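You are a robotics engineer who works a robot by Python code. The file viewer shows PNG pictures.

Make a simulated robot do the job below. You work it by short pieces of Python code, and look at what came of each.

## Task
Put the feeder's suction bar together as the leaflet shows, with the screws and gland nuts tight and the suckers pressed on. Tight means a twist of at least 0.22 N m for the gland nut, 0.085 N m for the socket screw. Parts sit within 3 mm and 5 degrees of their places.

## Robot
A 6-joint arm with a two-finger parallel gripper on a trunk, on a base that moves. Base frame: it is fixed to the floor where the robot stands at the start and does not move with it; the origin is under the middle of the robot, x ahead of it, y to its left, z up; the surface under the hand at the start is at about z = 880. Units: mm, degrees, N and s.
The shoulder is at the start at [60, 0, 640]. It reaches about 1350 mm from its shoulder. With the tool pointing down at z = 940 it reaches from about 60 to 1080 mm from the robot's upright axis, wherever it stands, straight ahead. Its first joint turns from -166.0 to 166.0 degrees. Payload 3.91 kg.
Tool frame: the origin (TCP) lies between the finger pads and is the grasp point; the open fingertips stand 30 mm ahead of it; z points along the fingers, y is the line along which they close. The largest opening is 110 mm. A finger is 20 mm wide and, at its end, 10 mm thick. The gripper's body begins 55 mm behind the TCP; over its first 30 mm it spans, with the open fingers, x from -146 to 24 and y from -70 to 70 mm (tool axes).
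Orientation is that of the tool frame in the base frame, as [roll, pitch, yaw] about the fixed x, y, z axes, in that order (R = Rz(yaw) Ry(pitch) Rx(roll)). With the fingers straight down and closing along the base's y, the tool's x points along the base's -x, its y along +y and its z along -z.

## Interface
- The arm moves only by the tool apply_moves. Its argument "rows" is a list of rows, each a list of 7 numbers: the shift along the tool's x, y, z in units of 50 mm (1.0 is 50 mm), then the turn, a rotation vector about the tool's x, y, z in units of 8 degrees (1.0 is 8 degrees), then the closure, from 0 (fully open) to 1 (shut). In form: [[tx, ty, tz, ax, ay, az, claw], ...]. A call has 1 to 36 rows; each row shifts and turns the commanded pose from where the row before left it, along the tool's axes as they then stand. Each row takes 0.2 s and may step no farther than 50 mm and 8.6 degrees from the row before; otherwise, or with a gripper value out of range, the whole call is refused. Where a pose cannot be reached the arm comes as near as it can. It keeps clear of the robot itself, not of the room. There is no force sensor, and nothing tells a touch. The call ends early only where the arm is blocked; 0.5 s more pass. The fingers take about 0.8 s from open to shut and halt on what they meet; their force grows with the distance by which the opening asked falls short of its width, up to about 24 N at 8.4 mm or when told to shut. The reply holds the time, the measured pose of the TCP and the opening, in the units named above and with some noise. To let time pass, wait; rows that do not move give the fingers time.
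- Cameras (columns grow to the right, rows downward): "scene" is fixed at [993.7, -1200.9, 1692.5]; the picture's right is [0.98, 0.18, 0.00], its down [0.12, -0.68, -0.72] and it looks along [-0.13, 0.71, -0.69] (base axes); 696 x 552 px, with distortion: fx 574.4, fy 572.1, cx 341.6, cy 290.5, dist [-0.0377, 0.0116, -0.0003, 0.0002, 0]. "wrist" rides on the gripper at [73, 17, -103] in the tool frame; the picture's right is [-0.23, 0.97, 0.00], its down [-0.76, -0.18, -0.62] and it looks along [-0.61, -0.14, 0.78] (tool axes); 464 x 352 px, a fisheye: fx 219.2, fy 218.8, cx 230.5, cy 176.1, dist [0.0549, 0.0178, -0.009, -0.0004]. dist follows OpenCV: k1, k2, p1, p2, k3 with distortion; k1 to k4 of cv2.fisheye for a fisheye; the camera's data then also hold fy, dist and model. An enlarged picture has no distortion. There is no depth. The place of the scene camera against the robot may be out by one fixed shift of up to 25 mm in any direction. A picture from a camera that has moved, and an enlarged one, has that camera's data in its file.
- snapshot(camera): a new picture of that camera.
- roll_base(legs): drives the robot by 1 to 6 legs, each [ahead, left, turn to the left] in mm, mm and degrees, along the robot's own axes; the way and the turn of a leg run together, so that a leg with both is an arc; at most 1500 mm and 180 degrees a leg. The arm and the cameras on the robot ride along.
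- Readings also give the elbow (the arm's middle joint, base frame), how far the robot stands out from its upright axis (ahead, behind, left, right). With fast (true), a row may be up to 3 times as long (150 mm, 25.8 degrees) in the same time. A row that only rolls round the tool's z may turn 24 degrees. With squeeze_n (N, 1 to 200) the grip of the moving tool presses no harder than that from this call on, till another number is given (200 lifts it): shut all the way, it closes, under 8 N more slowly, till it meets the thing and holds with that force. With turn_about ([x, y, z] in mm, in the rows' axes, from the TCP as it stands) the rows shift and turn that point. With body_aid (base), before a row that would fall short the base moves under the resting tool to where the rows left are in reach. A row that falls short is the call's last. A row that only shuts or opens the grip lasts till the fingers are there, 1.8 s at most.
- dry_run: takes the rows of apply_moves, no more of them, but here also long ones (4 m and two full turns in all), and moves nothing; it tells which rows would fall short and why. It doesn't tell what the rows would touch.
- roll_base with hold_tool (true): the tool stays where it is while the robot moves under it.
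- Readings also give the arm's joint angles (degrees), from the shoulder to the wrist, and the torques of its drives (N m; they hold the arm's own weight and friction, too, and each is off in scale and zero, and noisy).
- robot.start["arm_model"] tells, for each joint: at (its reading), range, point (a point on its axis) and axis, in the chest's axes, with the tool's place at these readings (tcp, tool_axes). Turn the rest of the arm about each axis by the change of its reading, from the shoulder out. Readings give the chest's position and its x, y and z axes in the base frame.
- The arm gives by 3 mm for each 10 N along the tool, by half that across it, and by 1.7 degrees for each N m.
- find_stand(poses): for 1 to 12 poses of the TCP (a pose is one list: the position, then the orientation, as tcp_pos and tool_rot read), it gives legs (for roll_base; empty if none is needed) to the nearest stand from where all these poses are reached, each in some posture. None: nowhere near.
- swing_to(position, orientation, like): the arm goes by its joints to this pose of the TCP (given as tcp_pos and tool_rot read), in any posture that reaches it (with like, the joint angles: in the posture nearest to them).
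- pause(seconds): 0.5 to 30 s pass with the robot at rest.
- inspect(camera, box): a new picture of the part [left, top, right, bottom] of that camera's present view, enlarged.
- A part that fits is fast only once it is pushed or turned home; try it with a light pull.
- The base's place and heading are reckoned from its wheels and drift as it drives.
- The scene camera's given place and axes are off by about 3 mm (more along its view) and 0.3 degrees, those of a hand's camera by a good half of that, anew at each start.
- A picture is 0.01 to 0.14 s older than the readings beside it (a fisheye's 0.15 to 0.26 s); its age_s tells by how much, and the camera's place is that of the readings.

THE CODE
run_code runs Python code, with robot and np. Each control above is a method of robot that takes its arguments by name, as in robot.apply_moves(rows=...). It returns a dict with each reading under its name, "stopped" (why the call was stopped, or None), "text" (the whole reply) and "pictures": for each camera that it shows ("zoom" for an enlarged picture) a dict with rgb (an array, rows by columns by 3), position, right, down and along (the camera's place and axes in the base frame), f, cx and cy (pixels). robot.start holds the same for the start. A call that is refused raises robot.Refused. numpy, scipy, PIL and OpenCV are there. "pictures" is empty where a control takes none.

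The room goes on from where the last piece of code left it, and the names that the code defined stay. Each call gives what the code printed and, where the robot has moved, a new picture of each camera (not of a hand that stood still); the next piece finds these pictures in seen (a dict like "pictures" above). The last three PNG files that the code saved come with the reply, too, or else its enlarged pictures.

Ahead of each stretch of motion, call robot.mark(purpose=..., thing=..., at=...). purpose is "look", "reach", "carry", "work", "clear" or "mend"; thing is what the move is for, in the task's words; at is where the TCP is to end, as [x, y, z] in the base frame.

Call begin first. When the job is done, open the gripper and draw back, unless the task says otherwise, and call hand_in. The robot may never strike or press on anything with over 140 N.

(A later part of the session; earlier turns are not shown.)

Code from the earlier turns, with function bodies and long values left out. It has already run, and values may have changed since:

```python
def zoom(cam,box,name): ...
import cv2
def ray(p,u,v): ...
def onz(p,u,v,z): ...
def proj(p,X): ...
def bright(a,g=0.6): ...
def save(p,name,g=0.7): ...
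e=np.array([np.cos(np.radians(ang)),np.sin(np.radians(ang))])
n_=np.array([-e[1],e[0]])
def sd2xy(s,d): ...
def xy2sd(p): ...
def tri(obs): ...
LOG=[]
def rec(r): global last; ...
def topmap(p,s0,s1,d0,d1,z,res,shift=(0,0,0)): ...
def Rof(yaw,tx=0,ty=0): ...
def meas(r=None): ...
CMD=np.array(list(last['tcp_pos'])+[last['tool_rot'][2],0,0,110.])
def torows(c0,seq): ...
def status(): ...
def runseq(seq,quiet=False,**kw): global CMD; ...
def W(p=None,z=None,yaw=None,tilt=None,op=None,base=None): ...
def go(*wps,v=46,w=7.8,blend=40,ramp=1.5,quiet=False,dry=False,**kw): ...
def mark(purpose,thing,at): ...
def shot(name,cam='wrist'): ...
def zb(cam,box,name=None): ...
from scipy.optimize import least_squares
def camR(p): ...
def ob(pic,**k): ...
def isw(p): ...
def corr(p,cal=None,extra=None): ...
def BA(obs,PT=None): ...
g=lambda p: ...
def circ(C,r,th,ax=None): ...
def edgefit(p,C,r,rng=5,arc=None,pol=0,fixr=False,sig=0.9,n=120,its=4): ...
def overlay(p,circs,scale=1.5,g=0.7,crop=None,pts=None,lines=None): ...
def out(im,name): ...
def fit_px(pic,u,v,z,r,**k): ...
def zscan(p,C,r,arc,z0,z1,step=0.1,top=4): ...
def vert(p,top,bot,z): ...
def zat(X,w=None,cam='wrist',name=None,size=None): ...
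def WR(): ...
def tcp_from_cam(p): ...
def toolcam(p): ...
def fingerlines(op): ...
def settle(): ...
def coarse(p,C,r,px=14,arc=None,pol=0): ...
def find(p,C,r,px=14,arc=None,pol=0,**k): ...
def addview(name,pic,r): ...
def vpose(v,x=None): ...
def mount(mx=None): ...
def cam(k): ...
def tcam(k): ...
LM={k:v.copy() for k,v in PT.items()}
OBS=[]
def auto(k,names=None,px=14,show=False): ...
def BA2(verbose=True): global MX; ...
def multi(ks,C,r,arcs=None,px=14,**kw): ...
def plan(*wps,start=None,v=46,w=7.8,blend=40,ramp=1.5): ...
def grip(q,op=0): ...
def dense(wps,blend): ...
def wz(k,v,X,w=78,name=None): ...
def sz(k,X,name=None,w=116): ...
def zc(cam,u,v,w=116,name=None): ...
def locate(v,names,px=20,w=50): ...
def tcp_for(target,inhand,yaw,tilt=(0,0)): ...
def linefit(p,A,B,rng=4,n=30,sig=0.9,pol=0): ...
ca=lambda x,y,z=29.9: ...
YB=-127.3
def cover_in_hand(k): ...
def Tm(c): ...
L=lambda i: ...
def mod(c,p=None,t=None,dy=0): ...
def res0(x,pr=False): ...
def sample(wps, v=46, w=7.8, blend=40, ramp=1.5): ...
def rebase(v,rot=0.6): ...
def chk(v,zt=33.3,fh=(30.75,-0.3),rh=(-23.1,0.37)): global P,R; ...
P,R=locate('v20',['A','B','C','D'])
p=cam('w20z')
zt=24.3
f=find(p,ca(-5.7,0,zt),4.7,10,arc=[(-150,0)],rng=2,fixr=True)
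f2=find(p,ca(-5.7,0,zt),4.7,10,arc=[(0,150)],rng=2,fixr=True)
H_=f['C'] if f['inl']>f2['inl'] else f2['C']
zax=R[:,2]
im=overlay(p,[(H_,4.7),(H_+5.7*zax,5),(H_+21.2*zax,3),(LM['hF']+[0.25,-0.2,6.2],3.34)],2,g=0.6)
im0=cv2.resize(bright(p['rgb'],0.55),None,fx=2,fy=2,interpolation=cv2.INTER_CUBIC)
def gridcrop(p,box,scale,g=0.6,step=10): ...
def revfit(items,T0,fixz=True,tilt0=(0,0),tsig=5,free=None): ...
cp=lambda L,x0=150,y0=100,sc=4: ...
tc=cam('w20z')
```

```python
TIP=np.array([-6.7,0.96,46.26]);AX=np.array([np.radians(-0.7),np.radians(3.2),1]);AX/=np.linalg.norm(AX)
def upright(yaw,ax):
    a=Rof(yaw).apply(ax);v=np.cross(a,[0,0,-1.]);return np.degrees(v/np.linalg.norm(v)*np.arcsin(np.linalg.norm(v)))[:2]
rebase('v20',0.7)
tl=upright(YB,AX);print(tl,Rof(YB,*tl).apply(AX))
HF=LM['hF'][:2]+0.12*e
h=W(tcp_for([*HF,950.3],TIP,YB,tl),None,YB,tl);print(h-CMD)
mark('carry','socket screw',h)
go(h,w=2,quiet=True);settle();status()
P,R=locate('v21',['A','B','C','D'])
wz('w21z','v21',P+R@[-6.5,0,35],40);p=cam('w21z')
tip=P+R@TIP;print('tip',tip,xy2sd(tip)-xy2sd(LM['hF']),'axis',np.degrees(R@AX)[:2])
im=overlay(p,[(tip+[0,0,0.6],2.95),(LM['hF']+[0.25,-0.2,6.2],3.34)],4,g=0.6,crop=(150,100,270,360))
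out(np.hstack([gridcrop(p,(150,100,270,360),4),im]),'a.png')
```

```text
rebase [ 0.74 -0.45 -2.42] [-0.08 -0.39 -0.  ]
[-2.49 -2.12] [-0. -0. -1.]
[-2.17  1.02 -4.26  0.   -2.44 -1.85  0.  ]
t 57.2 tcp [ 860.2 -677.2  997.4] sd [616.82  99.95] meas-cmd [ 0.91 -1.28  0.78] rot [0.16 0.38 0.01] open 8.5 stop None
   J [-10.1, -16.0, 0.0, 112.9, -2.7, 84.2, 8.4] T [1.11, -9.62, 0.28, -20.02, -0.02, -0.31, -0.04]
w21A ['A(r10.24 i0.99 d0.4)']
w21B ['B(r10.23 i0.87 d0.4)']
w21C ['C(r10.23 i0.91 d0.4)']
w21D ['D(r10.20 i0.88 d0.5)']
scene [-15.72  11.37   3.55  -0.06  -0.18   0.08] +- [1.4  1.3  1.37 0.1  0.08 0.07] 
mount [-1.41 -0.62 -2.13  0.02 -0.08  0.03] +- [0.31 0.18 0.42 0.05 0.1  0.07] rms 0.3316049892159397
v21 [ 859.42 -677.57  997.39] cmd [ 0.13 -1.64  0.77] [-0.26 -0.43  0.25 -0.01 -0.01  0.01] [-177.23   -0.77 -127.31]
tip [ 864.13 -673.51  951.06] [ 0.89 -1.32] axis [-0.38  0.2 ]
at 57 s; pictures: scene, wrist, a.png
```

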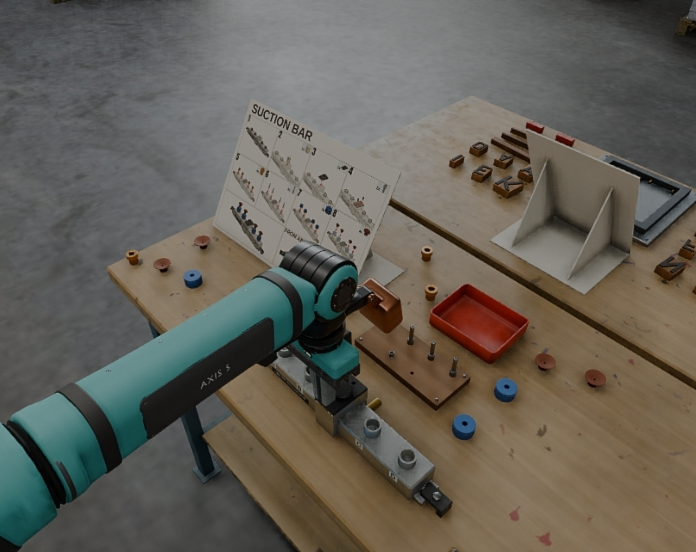

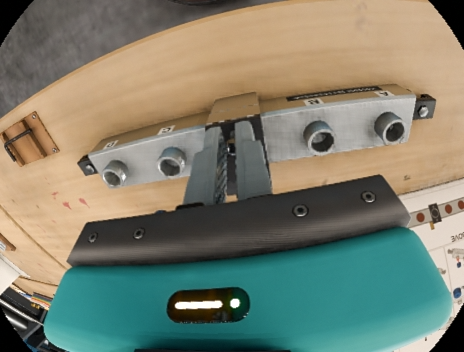

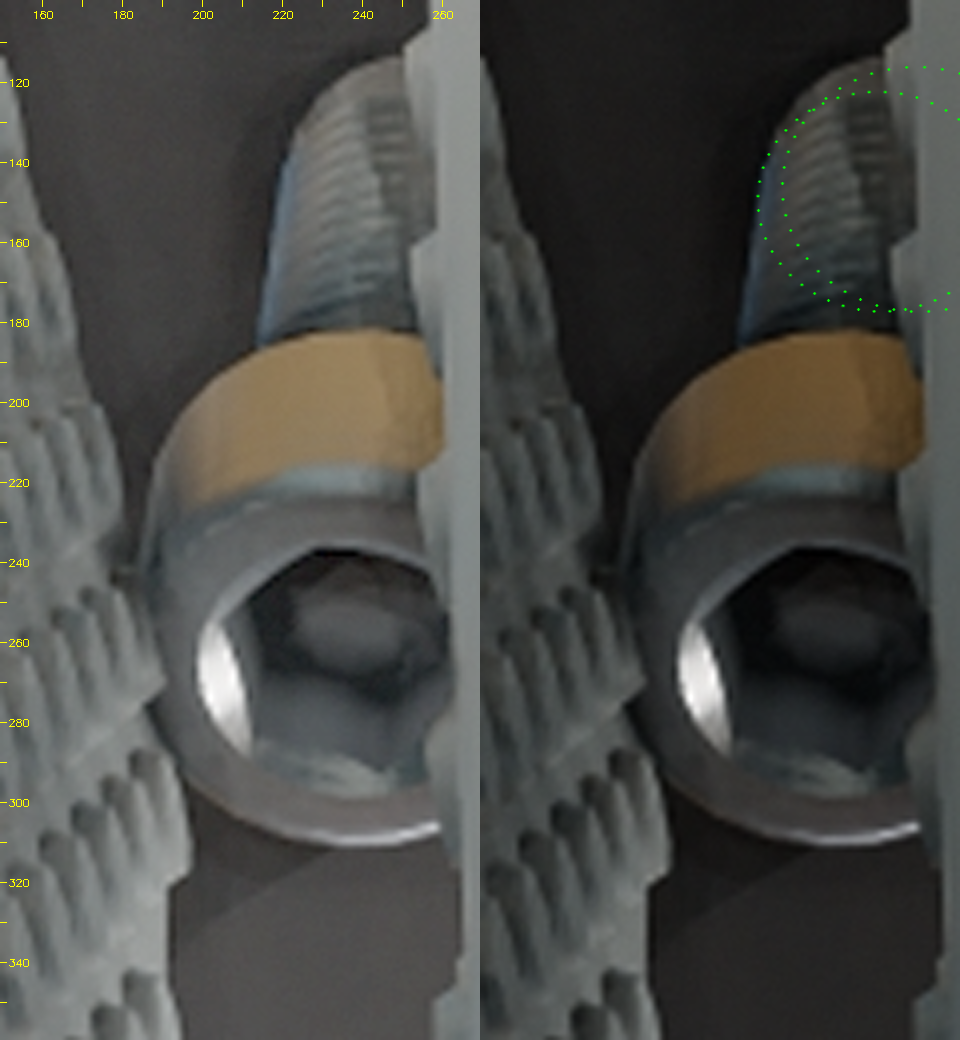

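```python
rebase('v21',0)
xy=CMD[:2]+(HF-tip[:2])
t=W(xy,CMD[2]-5.5)
mark('work','socket screw',t)
runseq([W(xy,CMD[2]-0.3),W(xy,CMD[2]-1),W(xy,CMD[2]-3.5),t],quiet=True);settle();status()
def scr(v,box=(150,70,290,360)):
    global P,R,tip
    P,R=locate('v%s'%v,['A','B','C','D'])
    wz('w%sz'%v,'v%s'%v,P+R@[-6.5,0,35],40);p=cam('w%sz'%v)
    tip=P+R@TIP;print('tip',tip,xy2sd(tip)-xy2sd(LM['hF']),'axis',np.degrees(R@AX)[:2])
    im=overlay(p,[(tip+[0,0,0.6],2.95),(LM['hF']+[0.25,-0.2,6.2],3.34)],3,g=0.6,crop=box)
    out(np.hstack([gridcrop(p,box,3),im]),'a.png')
scr(22)
```

```text
rebase [ 0.13 -1.64  0.77] [0.2  0.38 0.  ]
t 58.8 tcp [ 860.2 -674.6  992.8] sd [615.24 102.01] meas-cmd [0.6  1.49 0.91] rot [0.16 0.38 0.01] open 8.5 stop None
   J [-10.3, -15.8, 0.0, 113.2, -2.7, 83.7, 8.6] T [1.06, -9.93, 0.23, -19.87, 0.0, -0.33, -0.01]
w22A ['A(r10.27 i0.98 d1.4)']
w22B ['B(r10.27 i0.88 d1.4)']
w22C ['C(r10.28 i0.94 d1.4)']
w22D ['D(r10.25 i0.85 d1.5)']
scene [-15.71  11.54   3.48  -0.06  -0.18   0.08] +- [1.39 1.29 1.36 0.1  0.08 0.07] 
mount [-1.43 -0.61 -2.14  0.02 -0.07  0.04] +- [0.31 0.18 0.42 0.05 0.09 0.07] rms 0.3272602712455483
v22 [ 859.69 -674.98  992.65] cmd [0.09 1.1  0.76] [-0.94 -0.49 -0.36 -0.02 -0.01  0.01] [-177.22   -0.76 -127.33]
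tip [ 864.4  -670.92  946.32] [-0.5   0.84] axis [-0.37  0.21]
at 59 s; pictures: scene, wrist, a.png
```

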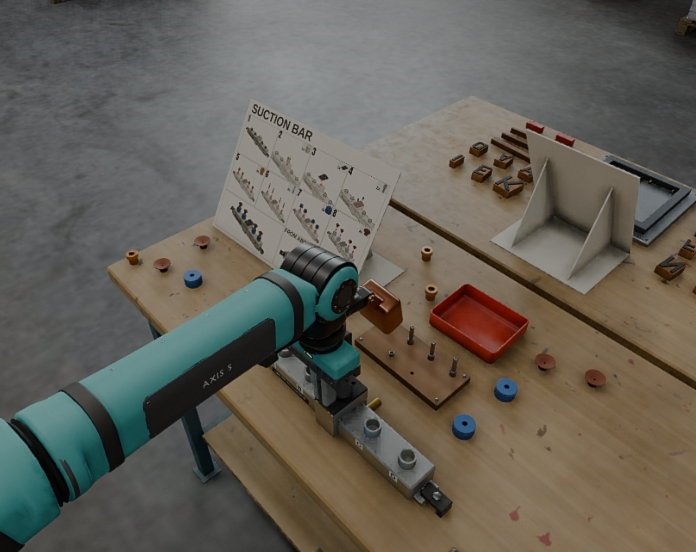

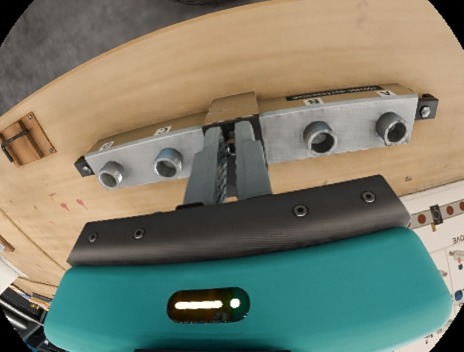

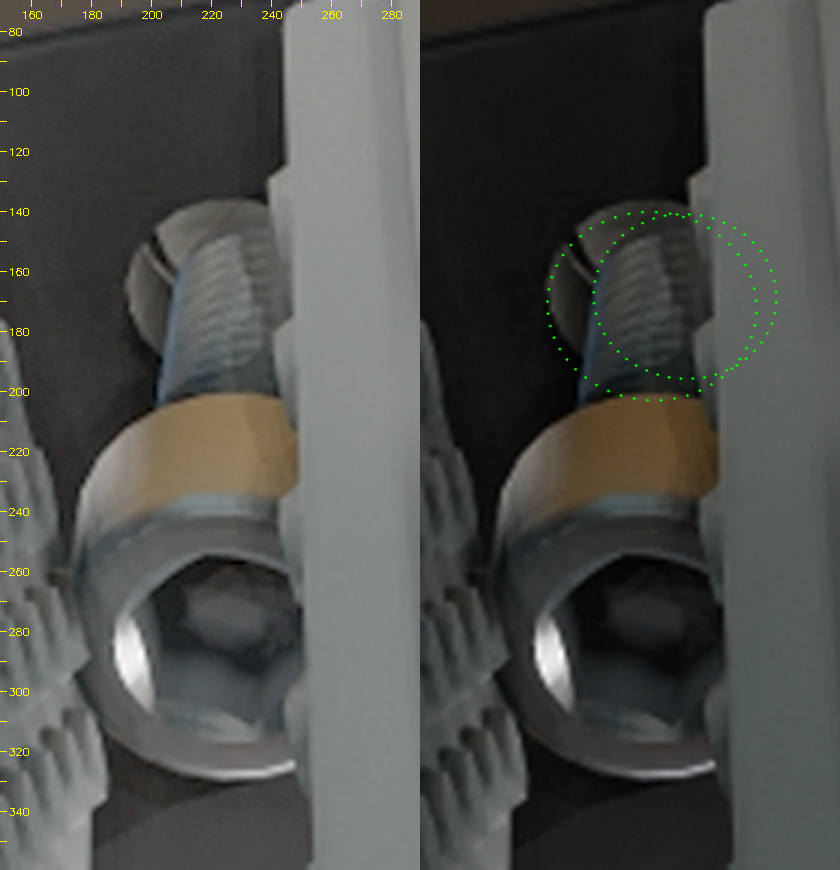

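```python
xy=CMD[:2]+0.3*e-0.4*n_
t=W(xy,CMD[2]-7)
mark('work','socket screw',t)
runseq([W(xy,CMD[2]-1),W(xy,CMD[2]-3),W(xy,CMD[2]-5),t],quiet=True);settle();status()
scr(23);sz('s23',LM['hF']+[0,0,16],name='b.png')
```

```text
t 60.8 tcp [ 859.3 -675.9  985.1] sd [615.31 100.43] meas-cmd [-0.29  0.69  0.21] rot [0.16 0.38 0.01] open 8.5 stop None
   J [-10.2, -15.8, 0.0, 113.9, -2.7, 82.9, 8.6] T [1.15, -9.81, 0.45, -19.9, -0.03, -0.25, -0.01]
w23A ['A(r10.21 i0.99 d0.7)']
w23B ['B(r10.22 i0.88 d0.6)']
w23C ['C(r10.23 i0.97 d0.4)']
w23D ['D(r10.22 i0.83 d0.3)']
scene [-15.72  11.53   3.4   -0.06  -0.19   0.08] +- [1.38 1.28 1.36 0.1  0.08 0.07] 
mount [-1.42 -0.61 -2.13  0.02 -0.08  0.03] +- [0.31 0.17 0.42 0.05 0.09 0.07] rms 0.32262602463430096
v23 [ 859.79 -675.92  985.46] cmd [0.2  0.67 0.57] [-0.37  0.25  0.23  0.    0.    0.01] [-177.22   -0.79 -127.34]
tip [ 864.49 -671.87  939.12] [0.12 0.15] axis [-0.39  0.19]
at 61 s; pictures: scene, wrist, a.png, b.png
```

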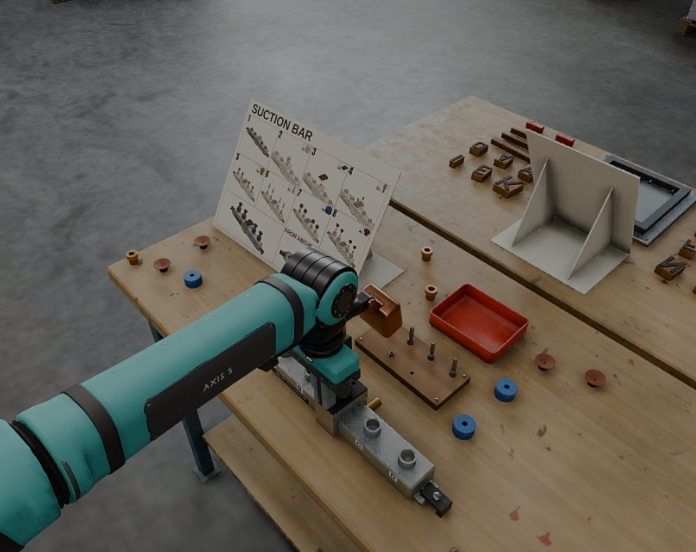

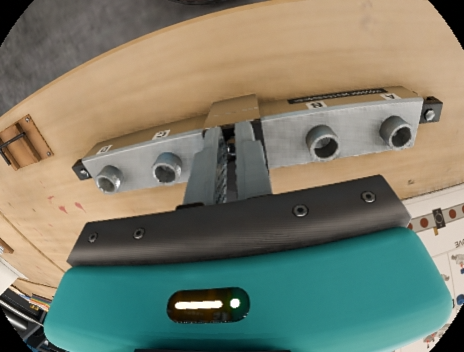

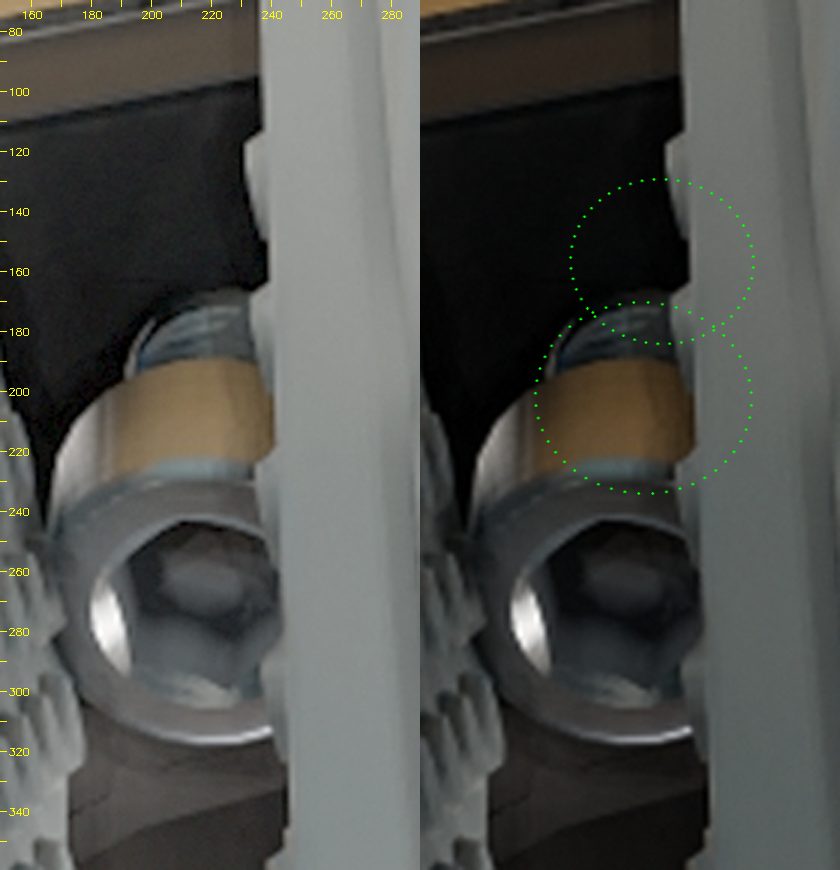

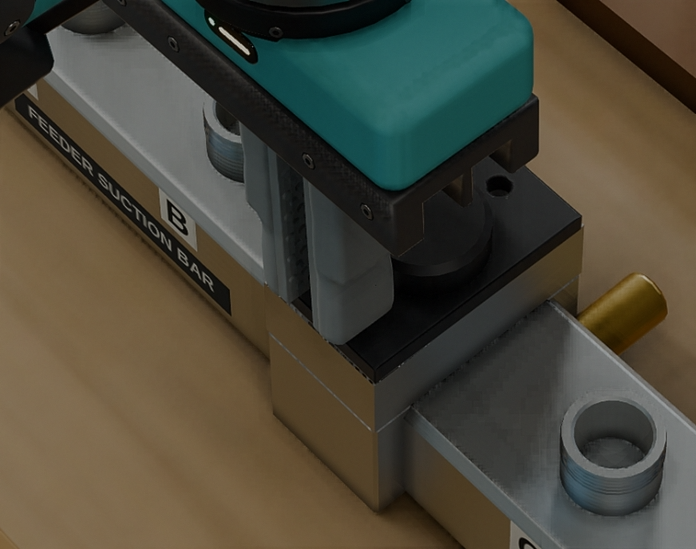

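```python
t=W(z=CMD[2]-5.5)
mark('work','socket screw',t)
runseq([W(z=CMD[2]-2),W(z=CMD[2]-4),t],quiet=True);settle();status()
scr(24)
```

```text
t 62.1 tcp [ 859.4 -675.7  981.9] sd [615.27 100.65] meas-cmd [-0.19  0.89  2.51] rot [ 0.54  0.21 -0.09] open 8.4 stop None
   J [-10.2, -15.9, 0.0, 114.3, -2.7, 82.3, 8.6] T [0.97, -5.75, 0.28, -13.62, 0.14, -0.01, -0.02]
w24A ['A(r10.25 i0.99 d0.8)']
w24B ['B(r10.26 i0.91 d0.7)']
w24C ['C(r10.25 i1.00 d0.6)']
w24D ['D(r10.22 i0.83 d0.6)']
scene [-15.79  11.56   3.46  -0.06  -0.19   0.08] +- [1.38 1.28 1.35 0.1  0.08 0.07] 
mount [-1.42 -0.6  -2.13  0.02 -0.08  0.03] +- [0.31 0.17 0.42 0.05 0.09 0.07] rms 0.3182383237162814
v24 [ 859.52 -675.99  982.47] cmd [-0.07  0.59  3.07] [ 0.38 -0.43 -0.04 -0.02 -0.02  0.05] [-177.26   -0.4  -127.34]
tip [ 864.38 -671.68  936.17] [-0.05  0.23] axis [-0.18  0.52]
at 62 s; pictures: scene, wrist, a.png
```

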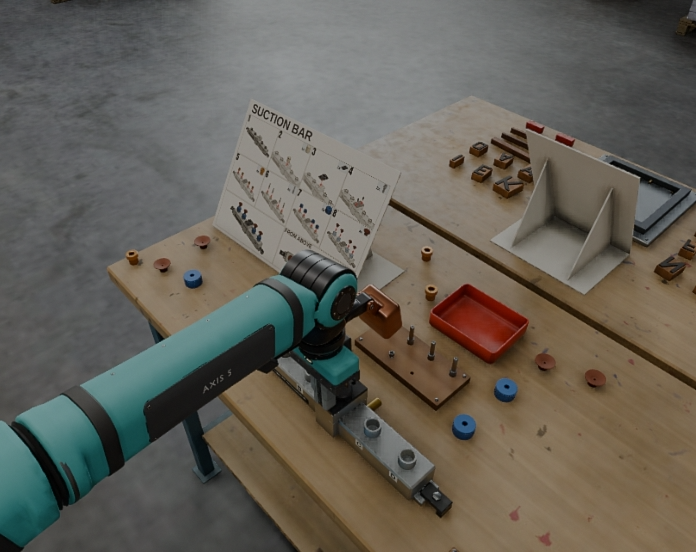

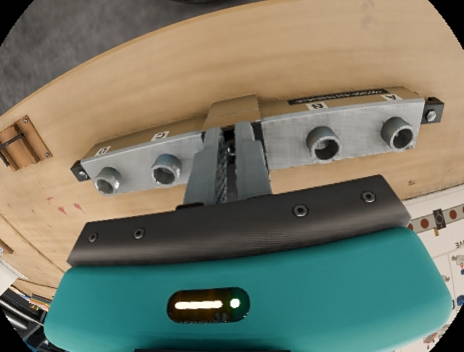

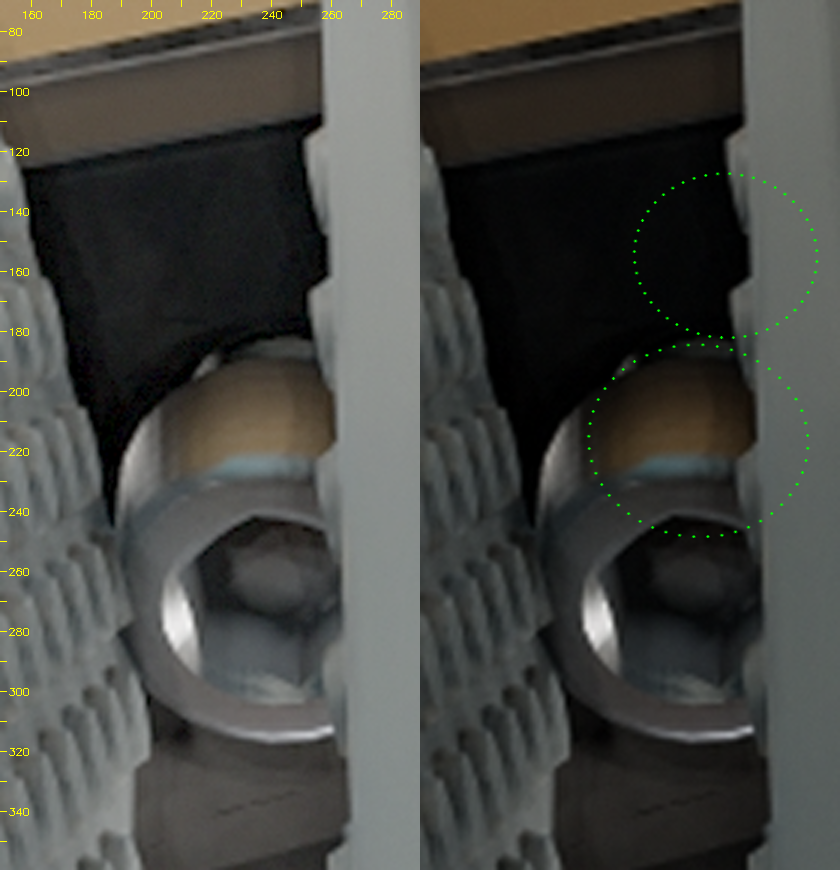

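```python
def about(q,Q,dy):
    """pose q turned by dy degrees about the upright through Q"""
    c,s=np.cos(np.radians(dy)),np.sin(np.radians(dy));M=np.array([[c,-s],[s,c]]);o=q.copy()
    o[:2]=Q[:2]+M@(q[:2]-Q[:2]);o[3]+=dy;o[4:6]=M@q[4:6];return o
def at_axis(Q,xo,yaw,z,op,yo=0):
    return np.r_[tcp_for([Q[0],Q[1],0],[xo,yo,0],yaw)[:2],z,yaw,0,0,op]
FR=np.cumsum([0.19,0.31,0.31,0.19])
def stroke(Q,xo,yc,A,z,press=0.8,opn=14.5,back=True):
    """from open at yc+A: shut, turn to yc-A pressing, open, (turn back)"""
    a=at_axis(Q,xo,yc+A,z,0);seq=[a]
    for f in FR: seq.append(at_axis(Q,xo,yc+A-2*A*f,z-press*min(1,2*f),0))
    seq.append(seq[-1].copy())
    if back:
        seq.append(grip(seq[-1],opn)[0])
        for f in FR: seq.append(at_axis(Q,xo,yc-A+2*A*f,z-press*(1-f),opn))
        seq.append(seq[-1].copy())
    return np.array(seq)
# believed command -> true frame
CMD[:3]+=[0.1,0.5,0.5]
Q=LM['hF'][:2].copy();YC=-127.24
mark('work','socket screw',CMD)
s0=[about(W(z=CMD[2]+0.8*f),Q,-35*f) for f in (0.25,0.7,1.0)];s0.append(s0[-1].copy());s0.append(grip(s0[-1],14.5)[0])
a=s0[-1];ZS=981.5
for f in FR:
    q=at_axis(Q,-7.3,a[3]+(YC+36-a[3])*f,ZS,14.5);q0=about(a,Q,(YC+36-a[3])*f);s0.append(q0+(q-q0)*min(1,1.3*f))
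s0.append(s0[-1].copy())
seq=np.vstack([s0,stroke(Q,-7.3,YC,36,ZS,1.2),stroke(Q,-7.3,YC,36,ZS,1.2,back=False)])
print(len(seq));runseq(seq,fast=True,quiet=True);settle();status()
def headz(v,hole,lms=('A','B','C','D'),z0=957.5,name='a.png'):
    global P,R
    P,R=locate('v%s'%v,lms)
    k='w%sz'%v;wz(k,'v%s'%v,np.r_[LM[hole][:2],z0],36);p=cam(k)
    print('axis in hand',R.T@(np.r_[LM[hole][:2],z0]-P))
    print('far rim',zscan(p,LM[hole],4.85,(150,200),951,961,0.05,3))
    im=overlay(p,[(np.r_[LM[hole][:2],z0],4.85),(np.r_[LM[hole][:2],z0],3.17)],3,g=0.6,crop=(130,100,330,330))
    out(np.hstack([gridcrop(p,(130,100,330,330),3),im]),name)
headz(25,'hF',z0=957.6)
```

```text
28
t 69.4 tcp [ 857.8 -674.3  980.6] sd [613.15 100.79] meas-cmd [ 0.51 -0.31  0.3 ] rot [ 0.22 -0.04  0.24] open 8.8 stop None
   J [-9.3, -16.2, 0.0, 114.7, 0.1, 81.2, 42.9] T [1.78, -7.93, 0.49, -16.6, -0.56, 0.17, 0.04]
w25A ['A(r10.21 i0.87 d0.4)']
w25B ['B(r10.21 i0.93 d0.2)']
w25C ['BAD C(r10.03 i0.20 d3.5)']
w25D ['BAD D(r9.99 i0.20 d4.3)']
scene [-15.85  11.58   3.41  -0.06  -0.19   0.07] +- [1.38 1.26 1.34 0.09 0.08 0.07] 
mount [-1.42 -0.59 -2.13  0.03 -0.08  0.03] +- [0.3  0.17 0.42 0.05 0.09 0.07] rms 0.31633826979346374
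v25 [ 857.12 -674.21  981.39] cmd [-0.17 -0.22  1.09] [-0.28 -0.15  0.38  0.    0.    0.03] [ 179.77    0.13 -162.93]
axis in hand [-7.49  0.02 23.81]
far rim [(954.2, 56.8), (955.6, 77.5), (957.7, 145.7)]
at 69 s; pictures: scene, wrist, a.png
```

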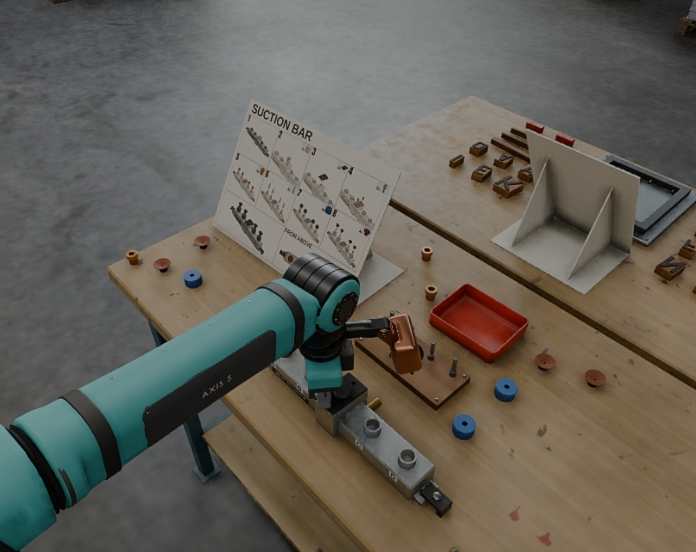

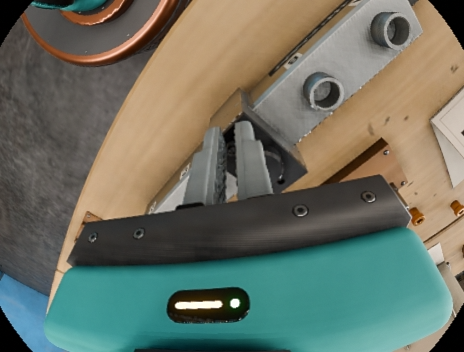

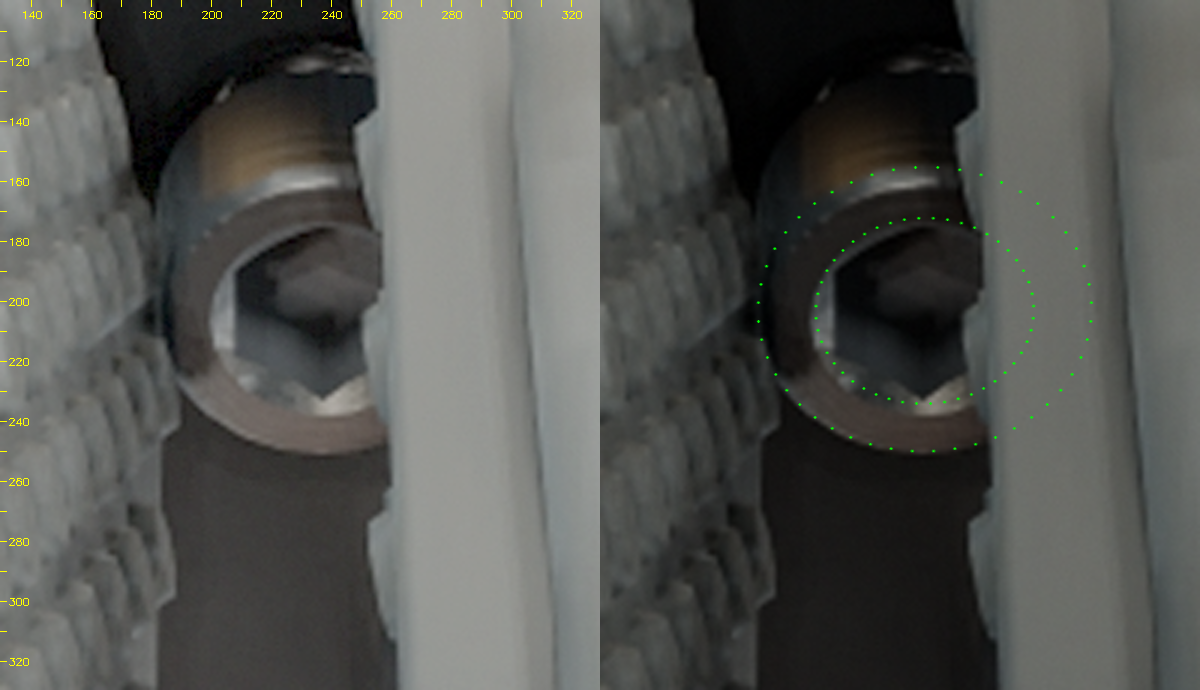

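```python
print('before',zscan(cam('w24z'),LM['hF'],4.85,(150,200),951,961,0.05,3))
def backturn(Q,xo,yc,A,z,opn=14.5):
    a=CMD.copy();seq=[grip(a,opn)[0]]
    for f in FR:
        q=at_axis(Q,xo,a[3]+(yc+A-a[3])*f,a[2]+(z-a[2])*f,opn);seq.append(q)
    seq.append(seq[-1].copy());return np.array(seq)
def strokes(n,Q,xo,yc,A,z,press=0.6,pitch=0.0):
    seq=[backturn(Q,xo,yc,A,z)]
    for i in range(n): seq.append(stroke(Q,xo,yc,A,z-i*pitch,press,back=i<n-1))
    seq=np.vstack(seq)
    runseq(seq,fast=True,quiet=True);settle();status()
mark('work','socket screw',CMD)
strokes(5,Q,-7.3,YC,36,981.2,0.9)
headz(26,'hF',('A','B'),z0=956.7)
```

```text
before [(952.1, 45.1), (957.5, 126.9), (958.1, 278.6)]
t 84.5 tcp [ 856.6 -674.5  981.8] sd [612.32  99.9 ] meas-cmd [-0.69 -0.51  1.5 ] rot [0.41 0.02 0.24] open 8.4 stop None
   J [-9.3, -16.4, 0.0, 114.7, 0.2, 81.3, 43.0] T [2.08, -9.65, 0.27, -17.36, -0.34, 0.73, 0.02]
w26A ['A(r10.25 i0.84 d0.4)']
w26B ['B(r10.24 i0.93 d0.4)']
scene [-15.83  11.62   3.43  -0.07  -0.19   0.07] +- [1.37 1.24 1.33 0.09 0.08 0.07] 
mount [-1.43 -0.59 -2.12  0.03 -0.07  0.04] +- [0.29 0.17 0.42 0.05 0.09 0.07] rms 0.3143332497089738
v26 [ 856.17 -674.58  982.35] cmd [-1.12 -0.58  2.05] [-0.02 -0.25 -0.18  0.    0.   -0.01] [ 179.62    0.11 -162.98]
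axis in hand [-8.52  0.04 25.66]
far rim [(953.2, 73.0), (954.8, 67.0), (956.9, 130.9)]
at 84 s; pictures: scene, wrist, a.png
```

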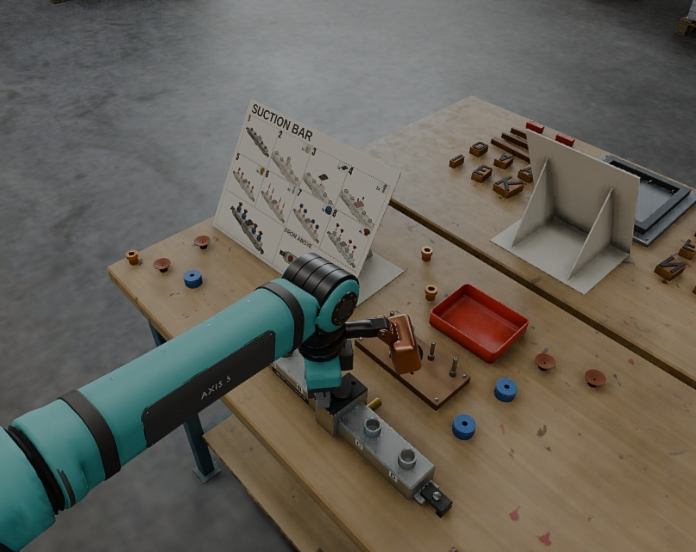

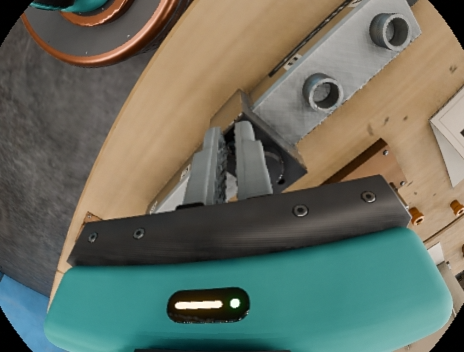

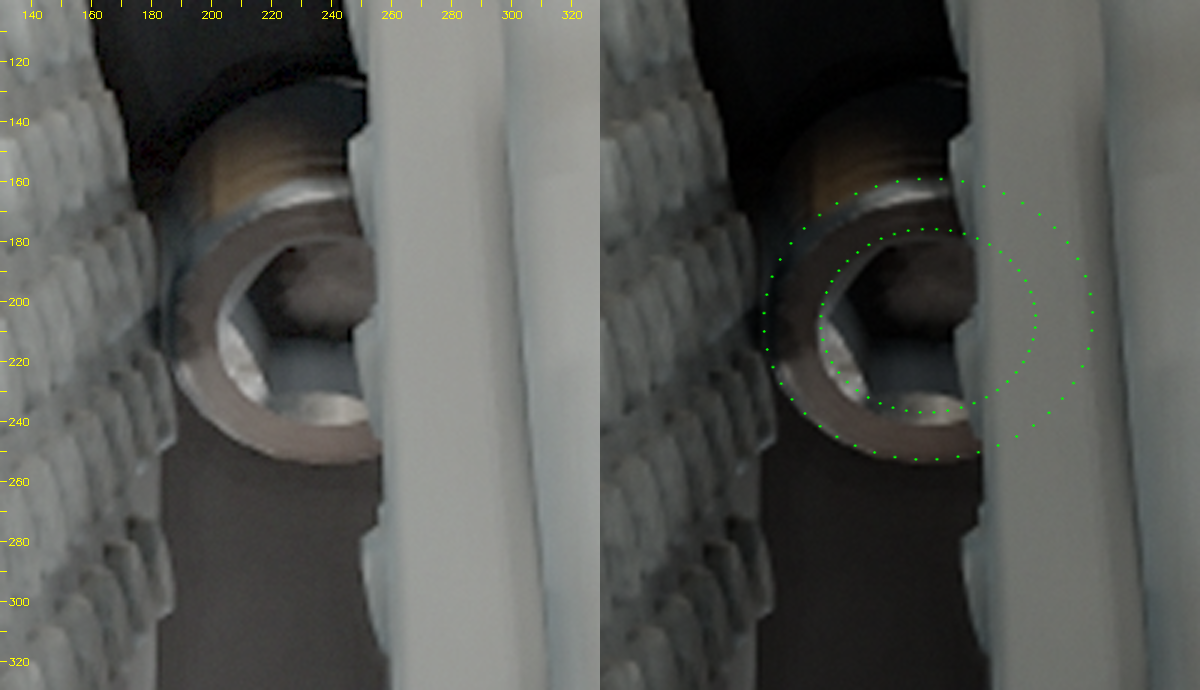

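```python
CMD[:2]+=[-0.4,-0.3]
mark('work','socket screw',CMD)
strokes(12,Q,-7.3,YC,38,980.4,0.4,pitch=0.1)
headz(27,'hF',('A','B'),z0=954.6);sz('s27',LM['bore'],name='b.png')
```

```text
t 119.8 tcp [ 854.3 -674.8  977.3] sd [610.68  98.26] meas-cmd [-2.92 -1.05 -1.6 ] rot [0.26 0.17 0.14] open 8.7 stop None
   J [-9.4, -16.4, 0.0, 115.1, 0.3, 81.0, 45.3] T [2.85, -11.44, 0.21, -20.71, -1.01, 0.43, 0.09]
w27A ['A(r10.17 i0.85 d1.0)']
w27B ['B(r10.16 i0.90 d0.7)']
scene [-15.91  11.73   3.53  -0.08  -0.19   0.07] +- [1.37 1.22 1.32 0.09 0.08 0.07] 
mount [-1.46 -0.58 -2.14  0.03 -0.06  0.04] +- [0.29 0.17 0.41 0.05 0.09 0.07] rms 0.31201912718583685
v27 [ 855.1  -674.34  978.11] cmd [-2.12 -0.6  -0.79] [ 0.04  0.15  0.87  0.02  0.02 -0.01] [ 179.71   -0.08 -165.12]
axis in hand [-9.55 -0.1  23.49]
far rim [(951.1, 58.1), (952.5, 62.0), (954.5, 134.6)]
at 120 s; pictures: scene, wrist, a.png, b.png
```

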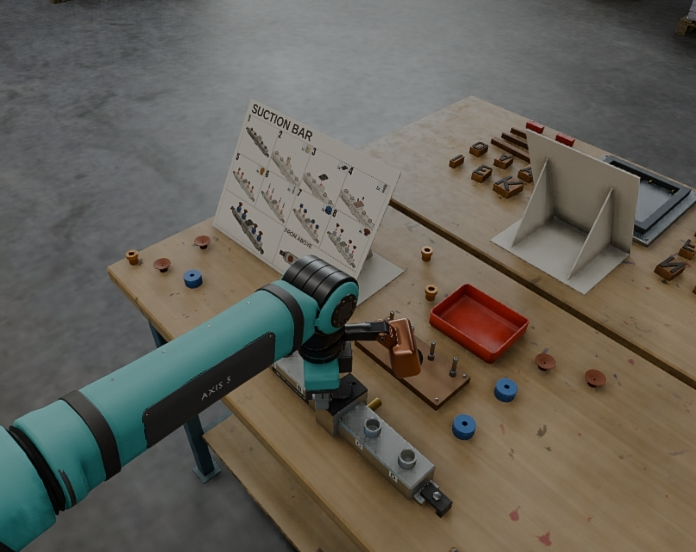

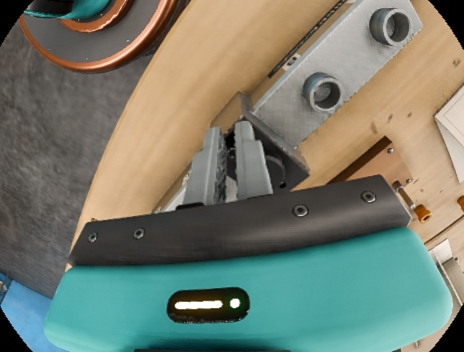

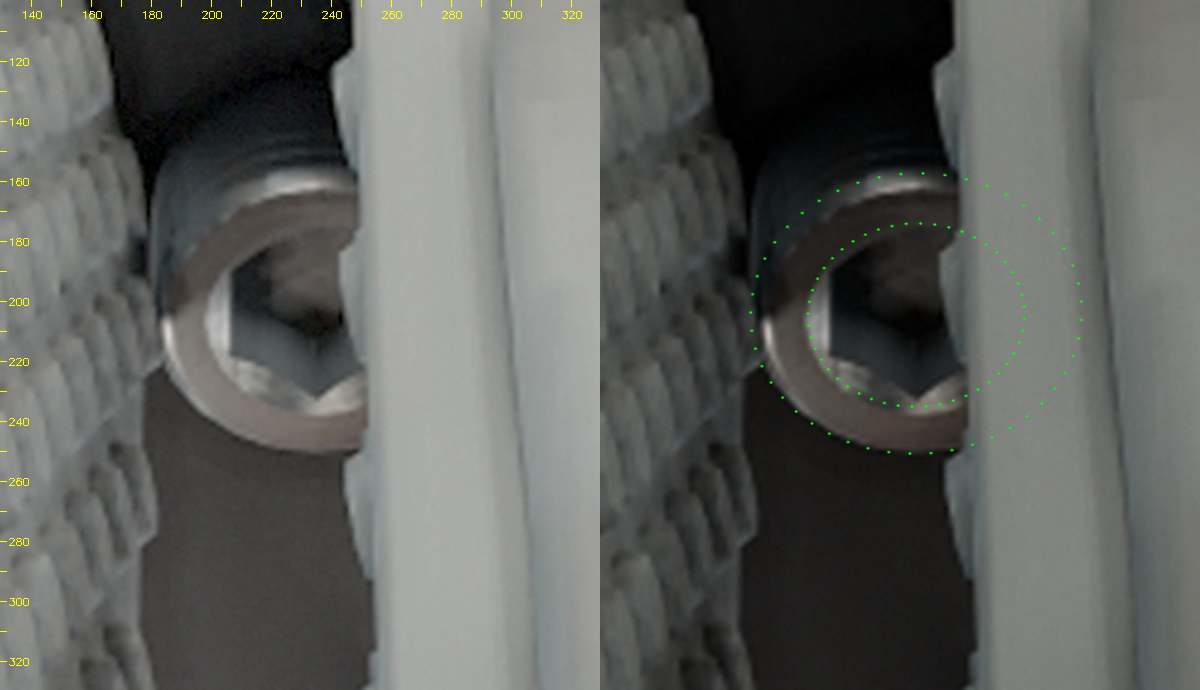

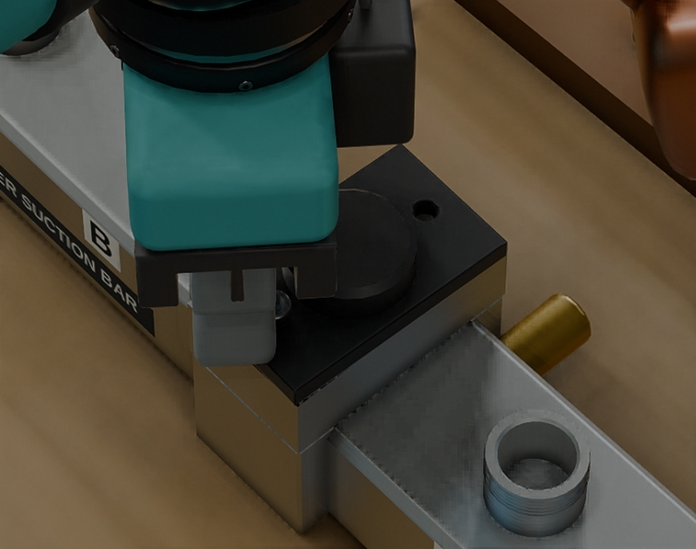

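```python
for k in ['s18c','s27']:
    p=cam(k);f=find(p,LM['hR']+[0,0,6.1],3.34,6,arc=(100,260),fixr=True);print(k,xy2sd(f['C'])-xy2sd(LM['hR']),f['inl'])
    z=LM['hR'][2]+6.1
    q=linefit(p,onz(p,400,315,z),onz(p,500,239,z),rng=6);A_,B_=xy2sd(onz(p,*q[0],z)),xy2sd(onz(p,*q[1],z));print(A_,B_,np.degrees(np.arctan2(*(B_-A_))),q[2])
wz('w27r','v27',LM['hR']+[0,0,6],40)
out(np.hstack([overlay(cam('s18c'),[(LM['hR']+[0,0,6.1],3.34)],3,g=0.5,crop=(370,130,520,280)),overlay(cam('s27'),[(LM['hR']+[0,0,6.1],3.34)],3,g=0.5,crop=(370,130,520,280))]),'a.png')
out(overlay(cam('w27r'),[(LM['hR']+[0,0,6.1],3.34)],1.5),'b.png')
for l in LOG[-7:]: print(l['t'],np.array(l['tcp_pos'])-l['cmd'][:3],l['cmd'][3],l['opening'],l['joint torques'])
```

```text
s18c [ 0.19 -0.16] 0.9056603773584906
[638.84 132.05] [638.67 168.7 ] -0.2669636772850279 1.0
s27 [ 1.45 -0.35] 0.9056603773584906
[638.98 132.03] [640.27 168.37] 2.0230759622505157 1.0
84.0 [-0.69 -0.51  1.6 ] -163.24 8.4 [2.09, -9.93, 0.37, -17.16, -0.32, 0.72, 0.01]
84.5 [-0.69 -0.51  1.5 ] -163.24 8.4 [2.08, -9.65, 0.27, -17.36, -0.34, 0.73, 0.02]
93.0 [-1.32  0.75  1.5 ] -165.24 8.5 [2.57, -9.25, 0.1, -19.8, -0.72, -0.21, -0.01]
101.7 [-1.22  0.85  1.5 ] -165.24 8.3 [2.29, -11.93, 0.29, -20.36, -0.61, 0.33, 0.0]
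110.4 [-0.92 -0.45  0.  ] -165.24 8.9 [1.38, -11.92, 0.27, -17.72, -0.48, 1.91, 0.05]
119.3 [-2.92 -1.05 -1.6 ] -165.24 8.7 [2.6, -11.75, 0.46, -20.42, -0.91, 0.26, 0.01]
119.8 [-2.92 -1.05 -1.6 ] -165.24 8.7 [2.85, -11.44, 0.21, -20.71, -1.01, 0.43, 0.09]
at 120 s; pictures: a.png, b.png
```

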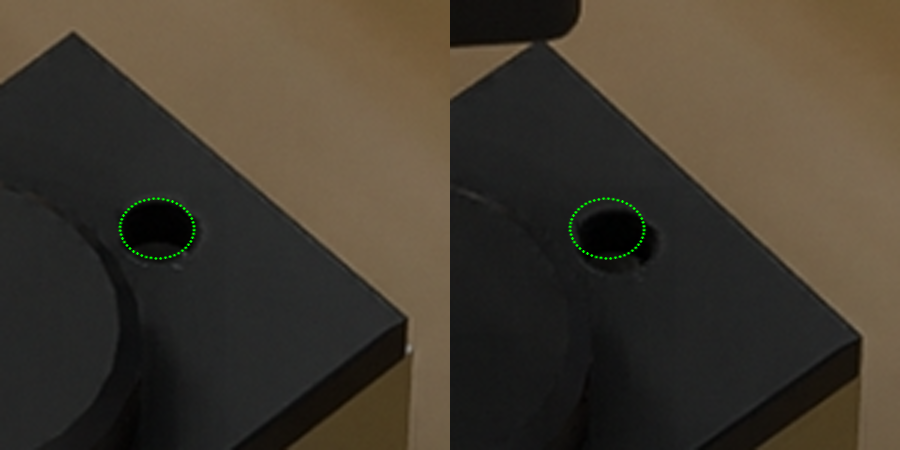

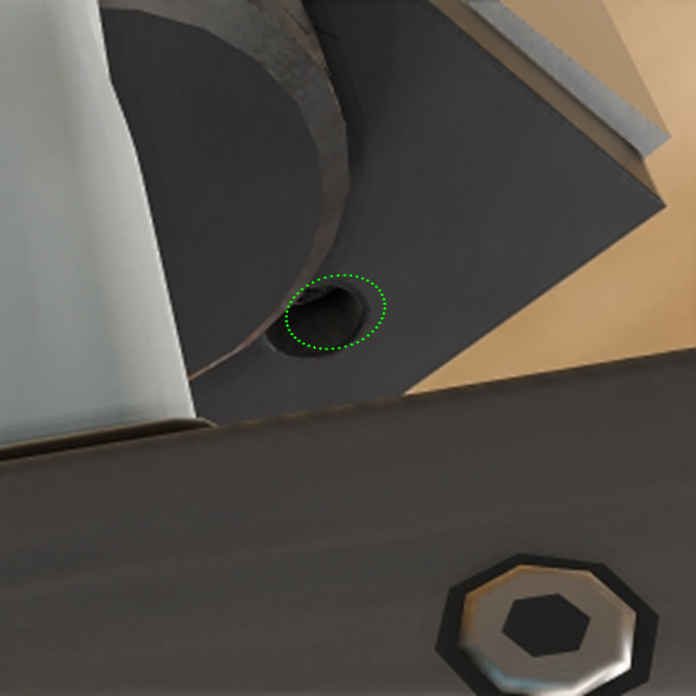

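```python
mark('clear','socket screw',W(z=1005))
a=CMD.copy();a[:2]+=[-0.8,-0.3]
s0=[about(a,Q,38*f) for f in (0.22,0.44,0.66,0.86,1.0)];s0.append(s0[-1].copy());s0.append(grip(s0[-1],24)[0])
runseq(s0,quiet=True)
g_=W(tcp_for(LM['sc1']+[0,0,0.3],[6.5,0,24.3],YB),None,YB,[0,0],24)
mark('reach','socket screw',g_)
go(W(z=1005),W(g_[:2],1000,YB,[0,0]),g_,blend=[10,25],v=36,quiet=True);settle();status()
def screwview(v,n):
    global P,R
    wz('w%s'%v,'v%s'%v,LM[n],60,name='a.png');
    wz('w%sn3'%v,'v%s'%v,LM['nut3'],50);auto('w%sn3'%v,['nut3'])
    f=find(cam('w%s'%v),LM[n],4.75,25,arc=(70,290),rng=1.5);print(f['r'],f['inl']);OBS.append(('w%s'%v,n,f['uv'],0.5))
    BA2(False);P,R=vpose('v%s'%v);print(P,P-CMD[:3],'in hand',R.T@(LM[n]-P))
screwview(28,'sc1')
sz('s28',LM['bore']);p=cam('s28')
f=find(p,LM['hR']+[0,0,6.1],3.34,6,arc=(100,260),fixr=True);print('rear hole',xy2sd(f['C'])-xy2sd(LM['hR']),f['inl'])
print(zscan(p,LM['hF'],4.7,(140,220),951,961,0.05,3))
out(gridcrop(p,(180,130,520,420),2.5,0.55,20),'b.png')
```

```text
t 124.4 tcp [ 948.3 -519.2  929.7] sd [590.53 278.93] meas-cmd [-4.05 -4.99 -3.25] rot [ 0.28  0.04 -0.2 ] open 23.5 stop None
   J [-9.1, 1.9, 0.0, 102.8, 0.2, 75.0, 7.1] T [1.19, -27.86, 0.46, -19.66, 0.04, -0.34, 0.0]
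w28n3 ['nut3(r17.93 i0.89 d1.4)']
4.834000773512547 0.8356164383561644
scene [-15.87  12.03   3.59  -0.1   -0.19   0.07] +- [1.36 1.19 1.32 0.09 0.08 0.07] 
mount [-1.5  -0.59 -2.14  0.03 -0.05  0.03] +- [0.28 0.17 0.41 0.05 0.08 0.06] rms 0.3101473671938522
[ 949.56 -518.07  929.83] [-2.79 -3.86 -3.12] in hand [ 1.92  0.   21.47]
rear hole [ 1.12 -0.2 ] 0.9245283018867925
[(951.1, 74.5), (953.8, 44.5), (954.9, 104.6)]
at 124 s; pictures: scene, wrist, a.png, b.png
```

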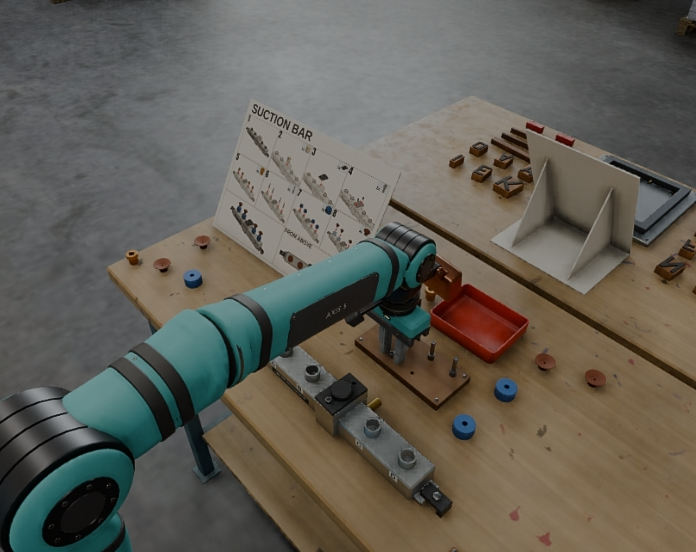

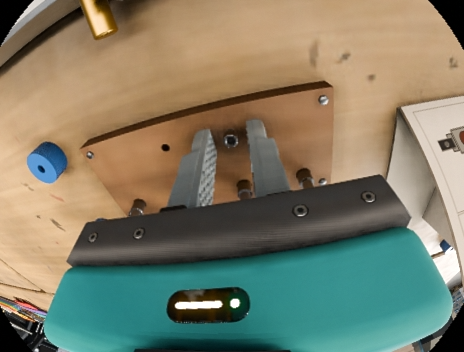

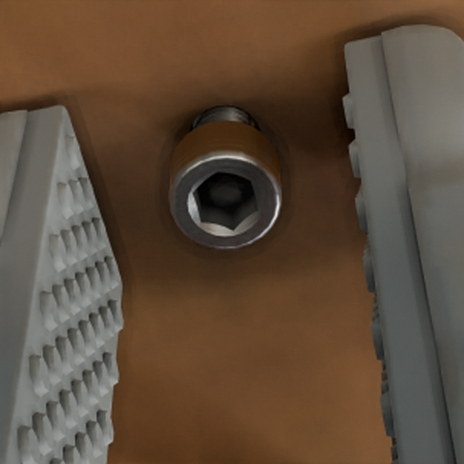

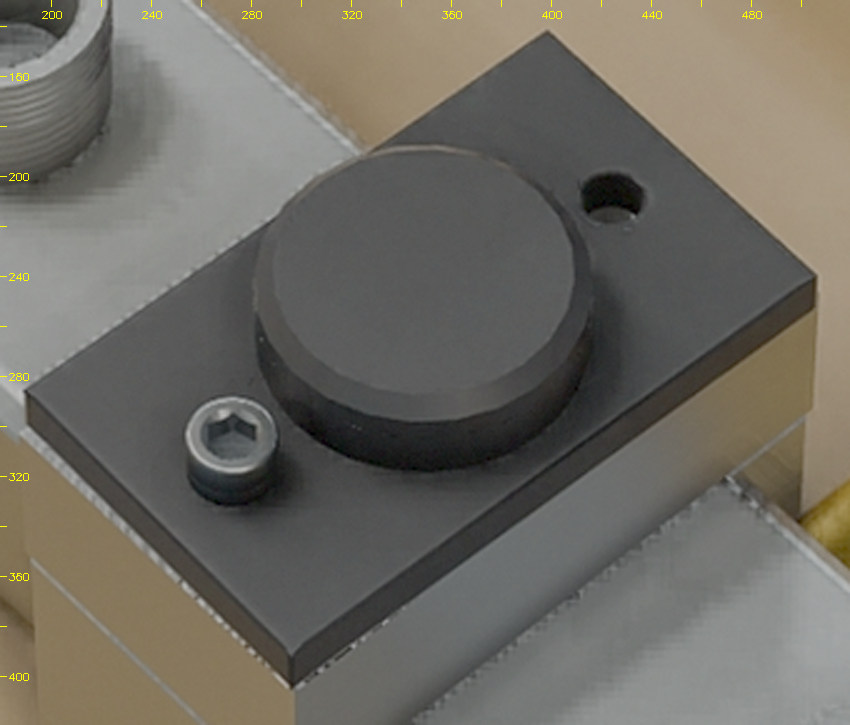

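```python
print([ (l['t'],l['robot x, y, heading']) for l in LOG[::6]])
rebase('v28',0.6)
g_=W(tcp_for(LM['sc1']+[0,0,0.0],[6.5,0,24.3],YB),None,YB,CMD[4:6]);print(g_-CMD)
mark('reach','socket screw',g_)
runseq([(CMD+g_)/2,g_,g_,g_,grip(g_)[0]],quiet=True);settle();status()
wz('w29','v29',LM['sc1'],40,name='a.png')
wz('w29n3','v29',LM['nut3'],50);auto('w29n3',['nut3'])
for n in ['st1','st2']: pass
BA2(False);P,R=vpose('v29');print(P,P-CMD[:3],'in hand',R.T@(LM['sc1']-P))
```

```text
[(3.3, [-151.0, -535.9, 51.2]), (13.8, [602.5, -1094.4, 50.4]), (22.2, [602.5, -1094.4, 50.4]), (33.1, [602.5, -1094.4, 50.4]), (37.2, [602.5, -1094.4, 50.4]), (42.1, [602.5, -1094.4, 50.4]), (46.7, [602.5, -1094.3, 50.4]), (55.0, [602.5, -1094.4, 50.4]), (60.3, [602.5, -1094.4, 50.4]), (78.1, [602.5, -1094.3, 50.4]), (119.3, [602.4, -1094.3, 50.4])]
rebase [-2.79 -3.86 -3.12] [ 0.23  0.06 -0.13]
[2.75 3.73 2.82 0.08 0.   0.   0.  ]
t 126.2 tcp [ 952.2 -512.6  934.3] sd [589.6  286.54] meas-cmd [-0.11  1.74  1.65] rot [ 0.07  0.07 -0.1 ] open 7.9 stop None
   J [-9.0, 2.4, 0.0, 101.7, 0.2, 75.7, 7.1] T [1.38, -27.08, 0.22, -18.83, -0.08, -0.3, 0.01]
w29n3 ['nut3(r17.88 i0.87 d1.4)']
scene [-15.78  12.09   3.61  -0.1   -0.18   0.08] +- [1.36 1.18 1.32 0.09 0.08 0.07] 
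mount [-1.52 -0.59 -2.14  0.03 -0.04  0.03] +- [0.28 0.17 0.41 0.05 0.08 0.06] rms 0.3086809457619708
[ 952.51 -513.02  935.  ] [0.21 1.32 2.35] in hand [ 7.73 -0.72 26.69]
at 126 s; pictures: scene, wrist, a.png
```

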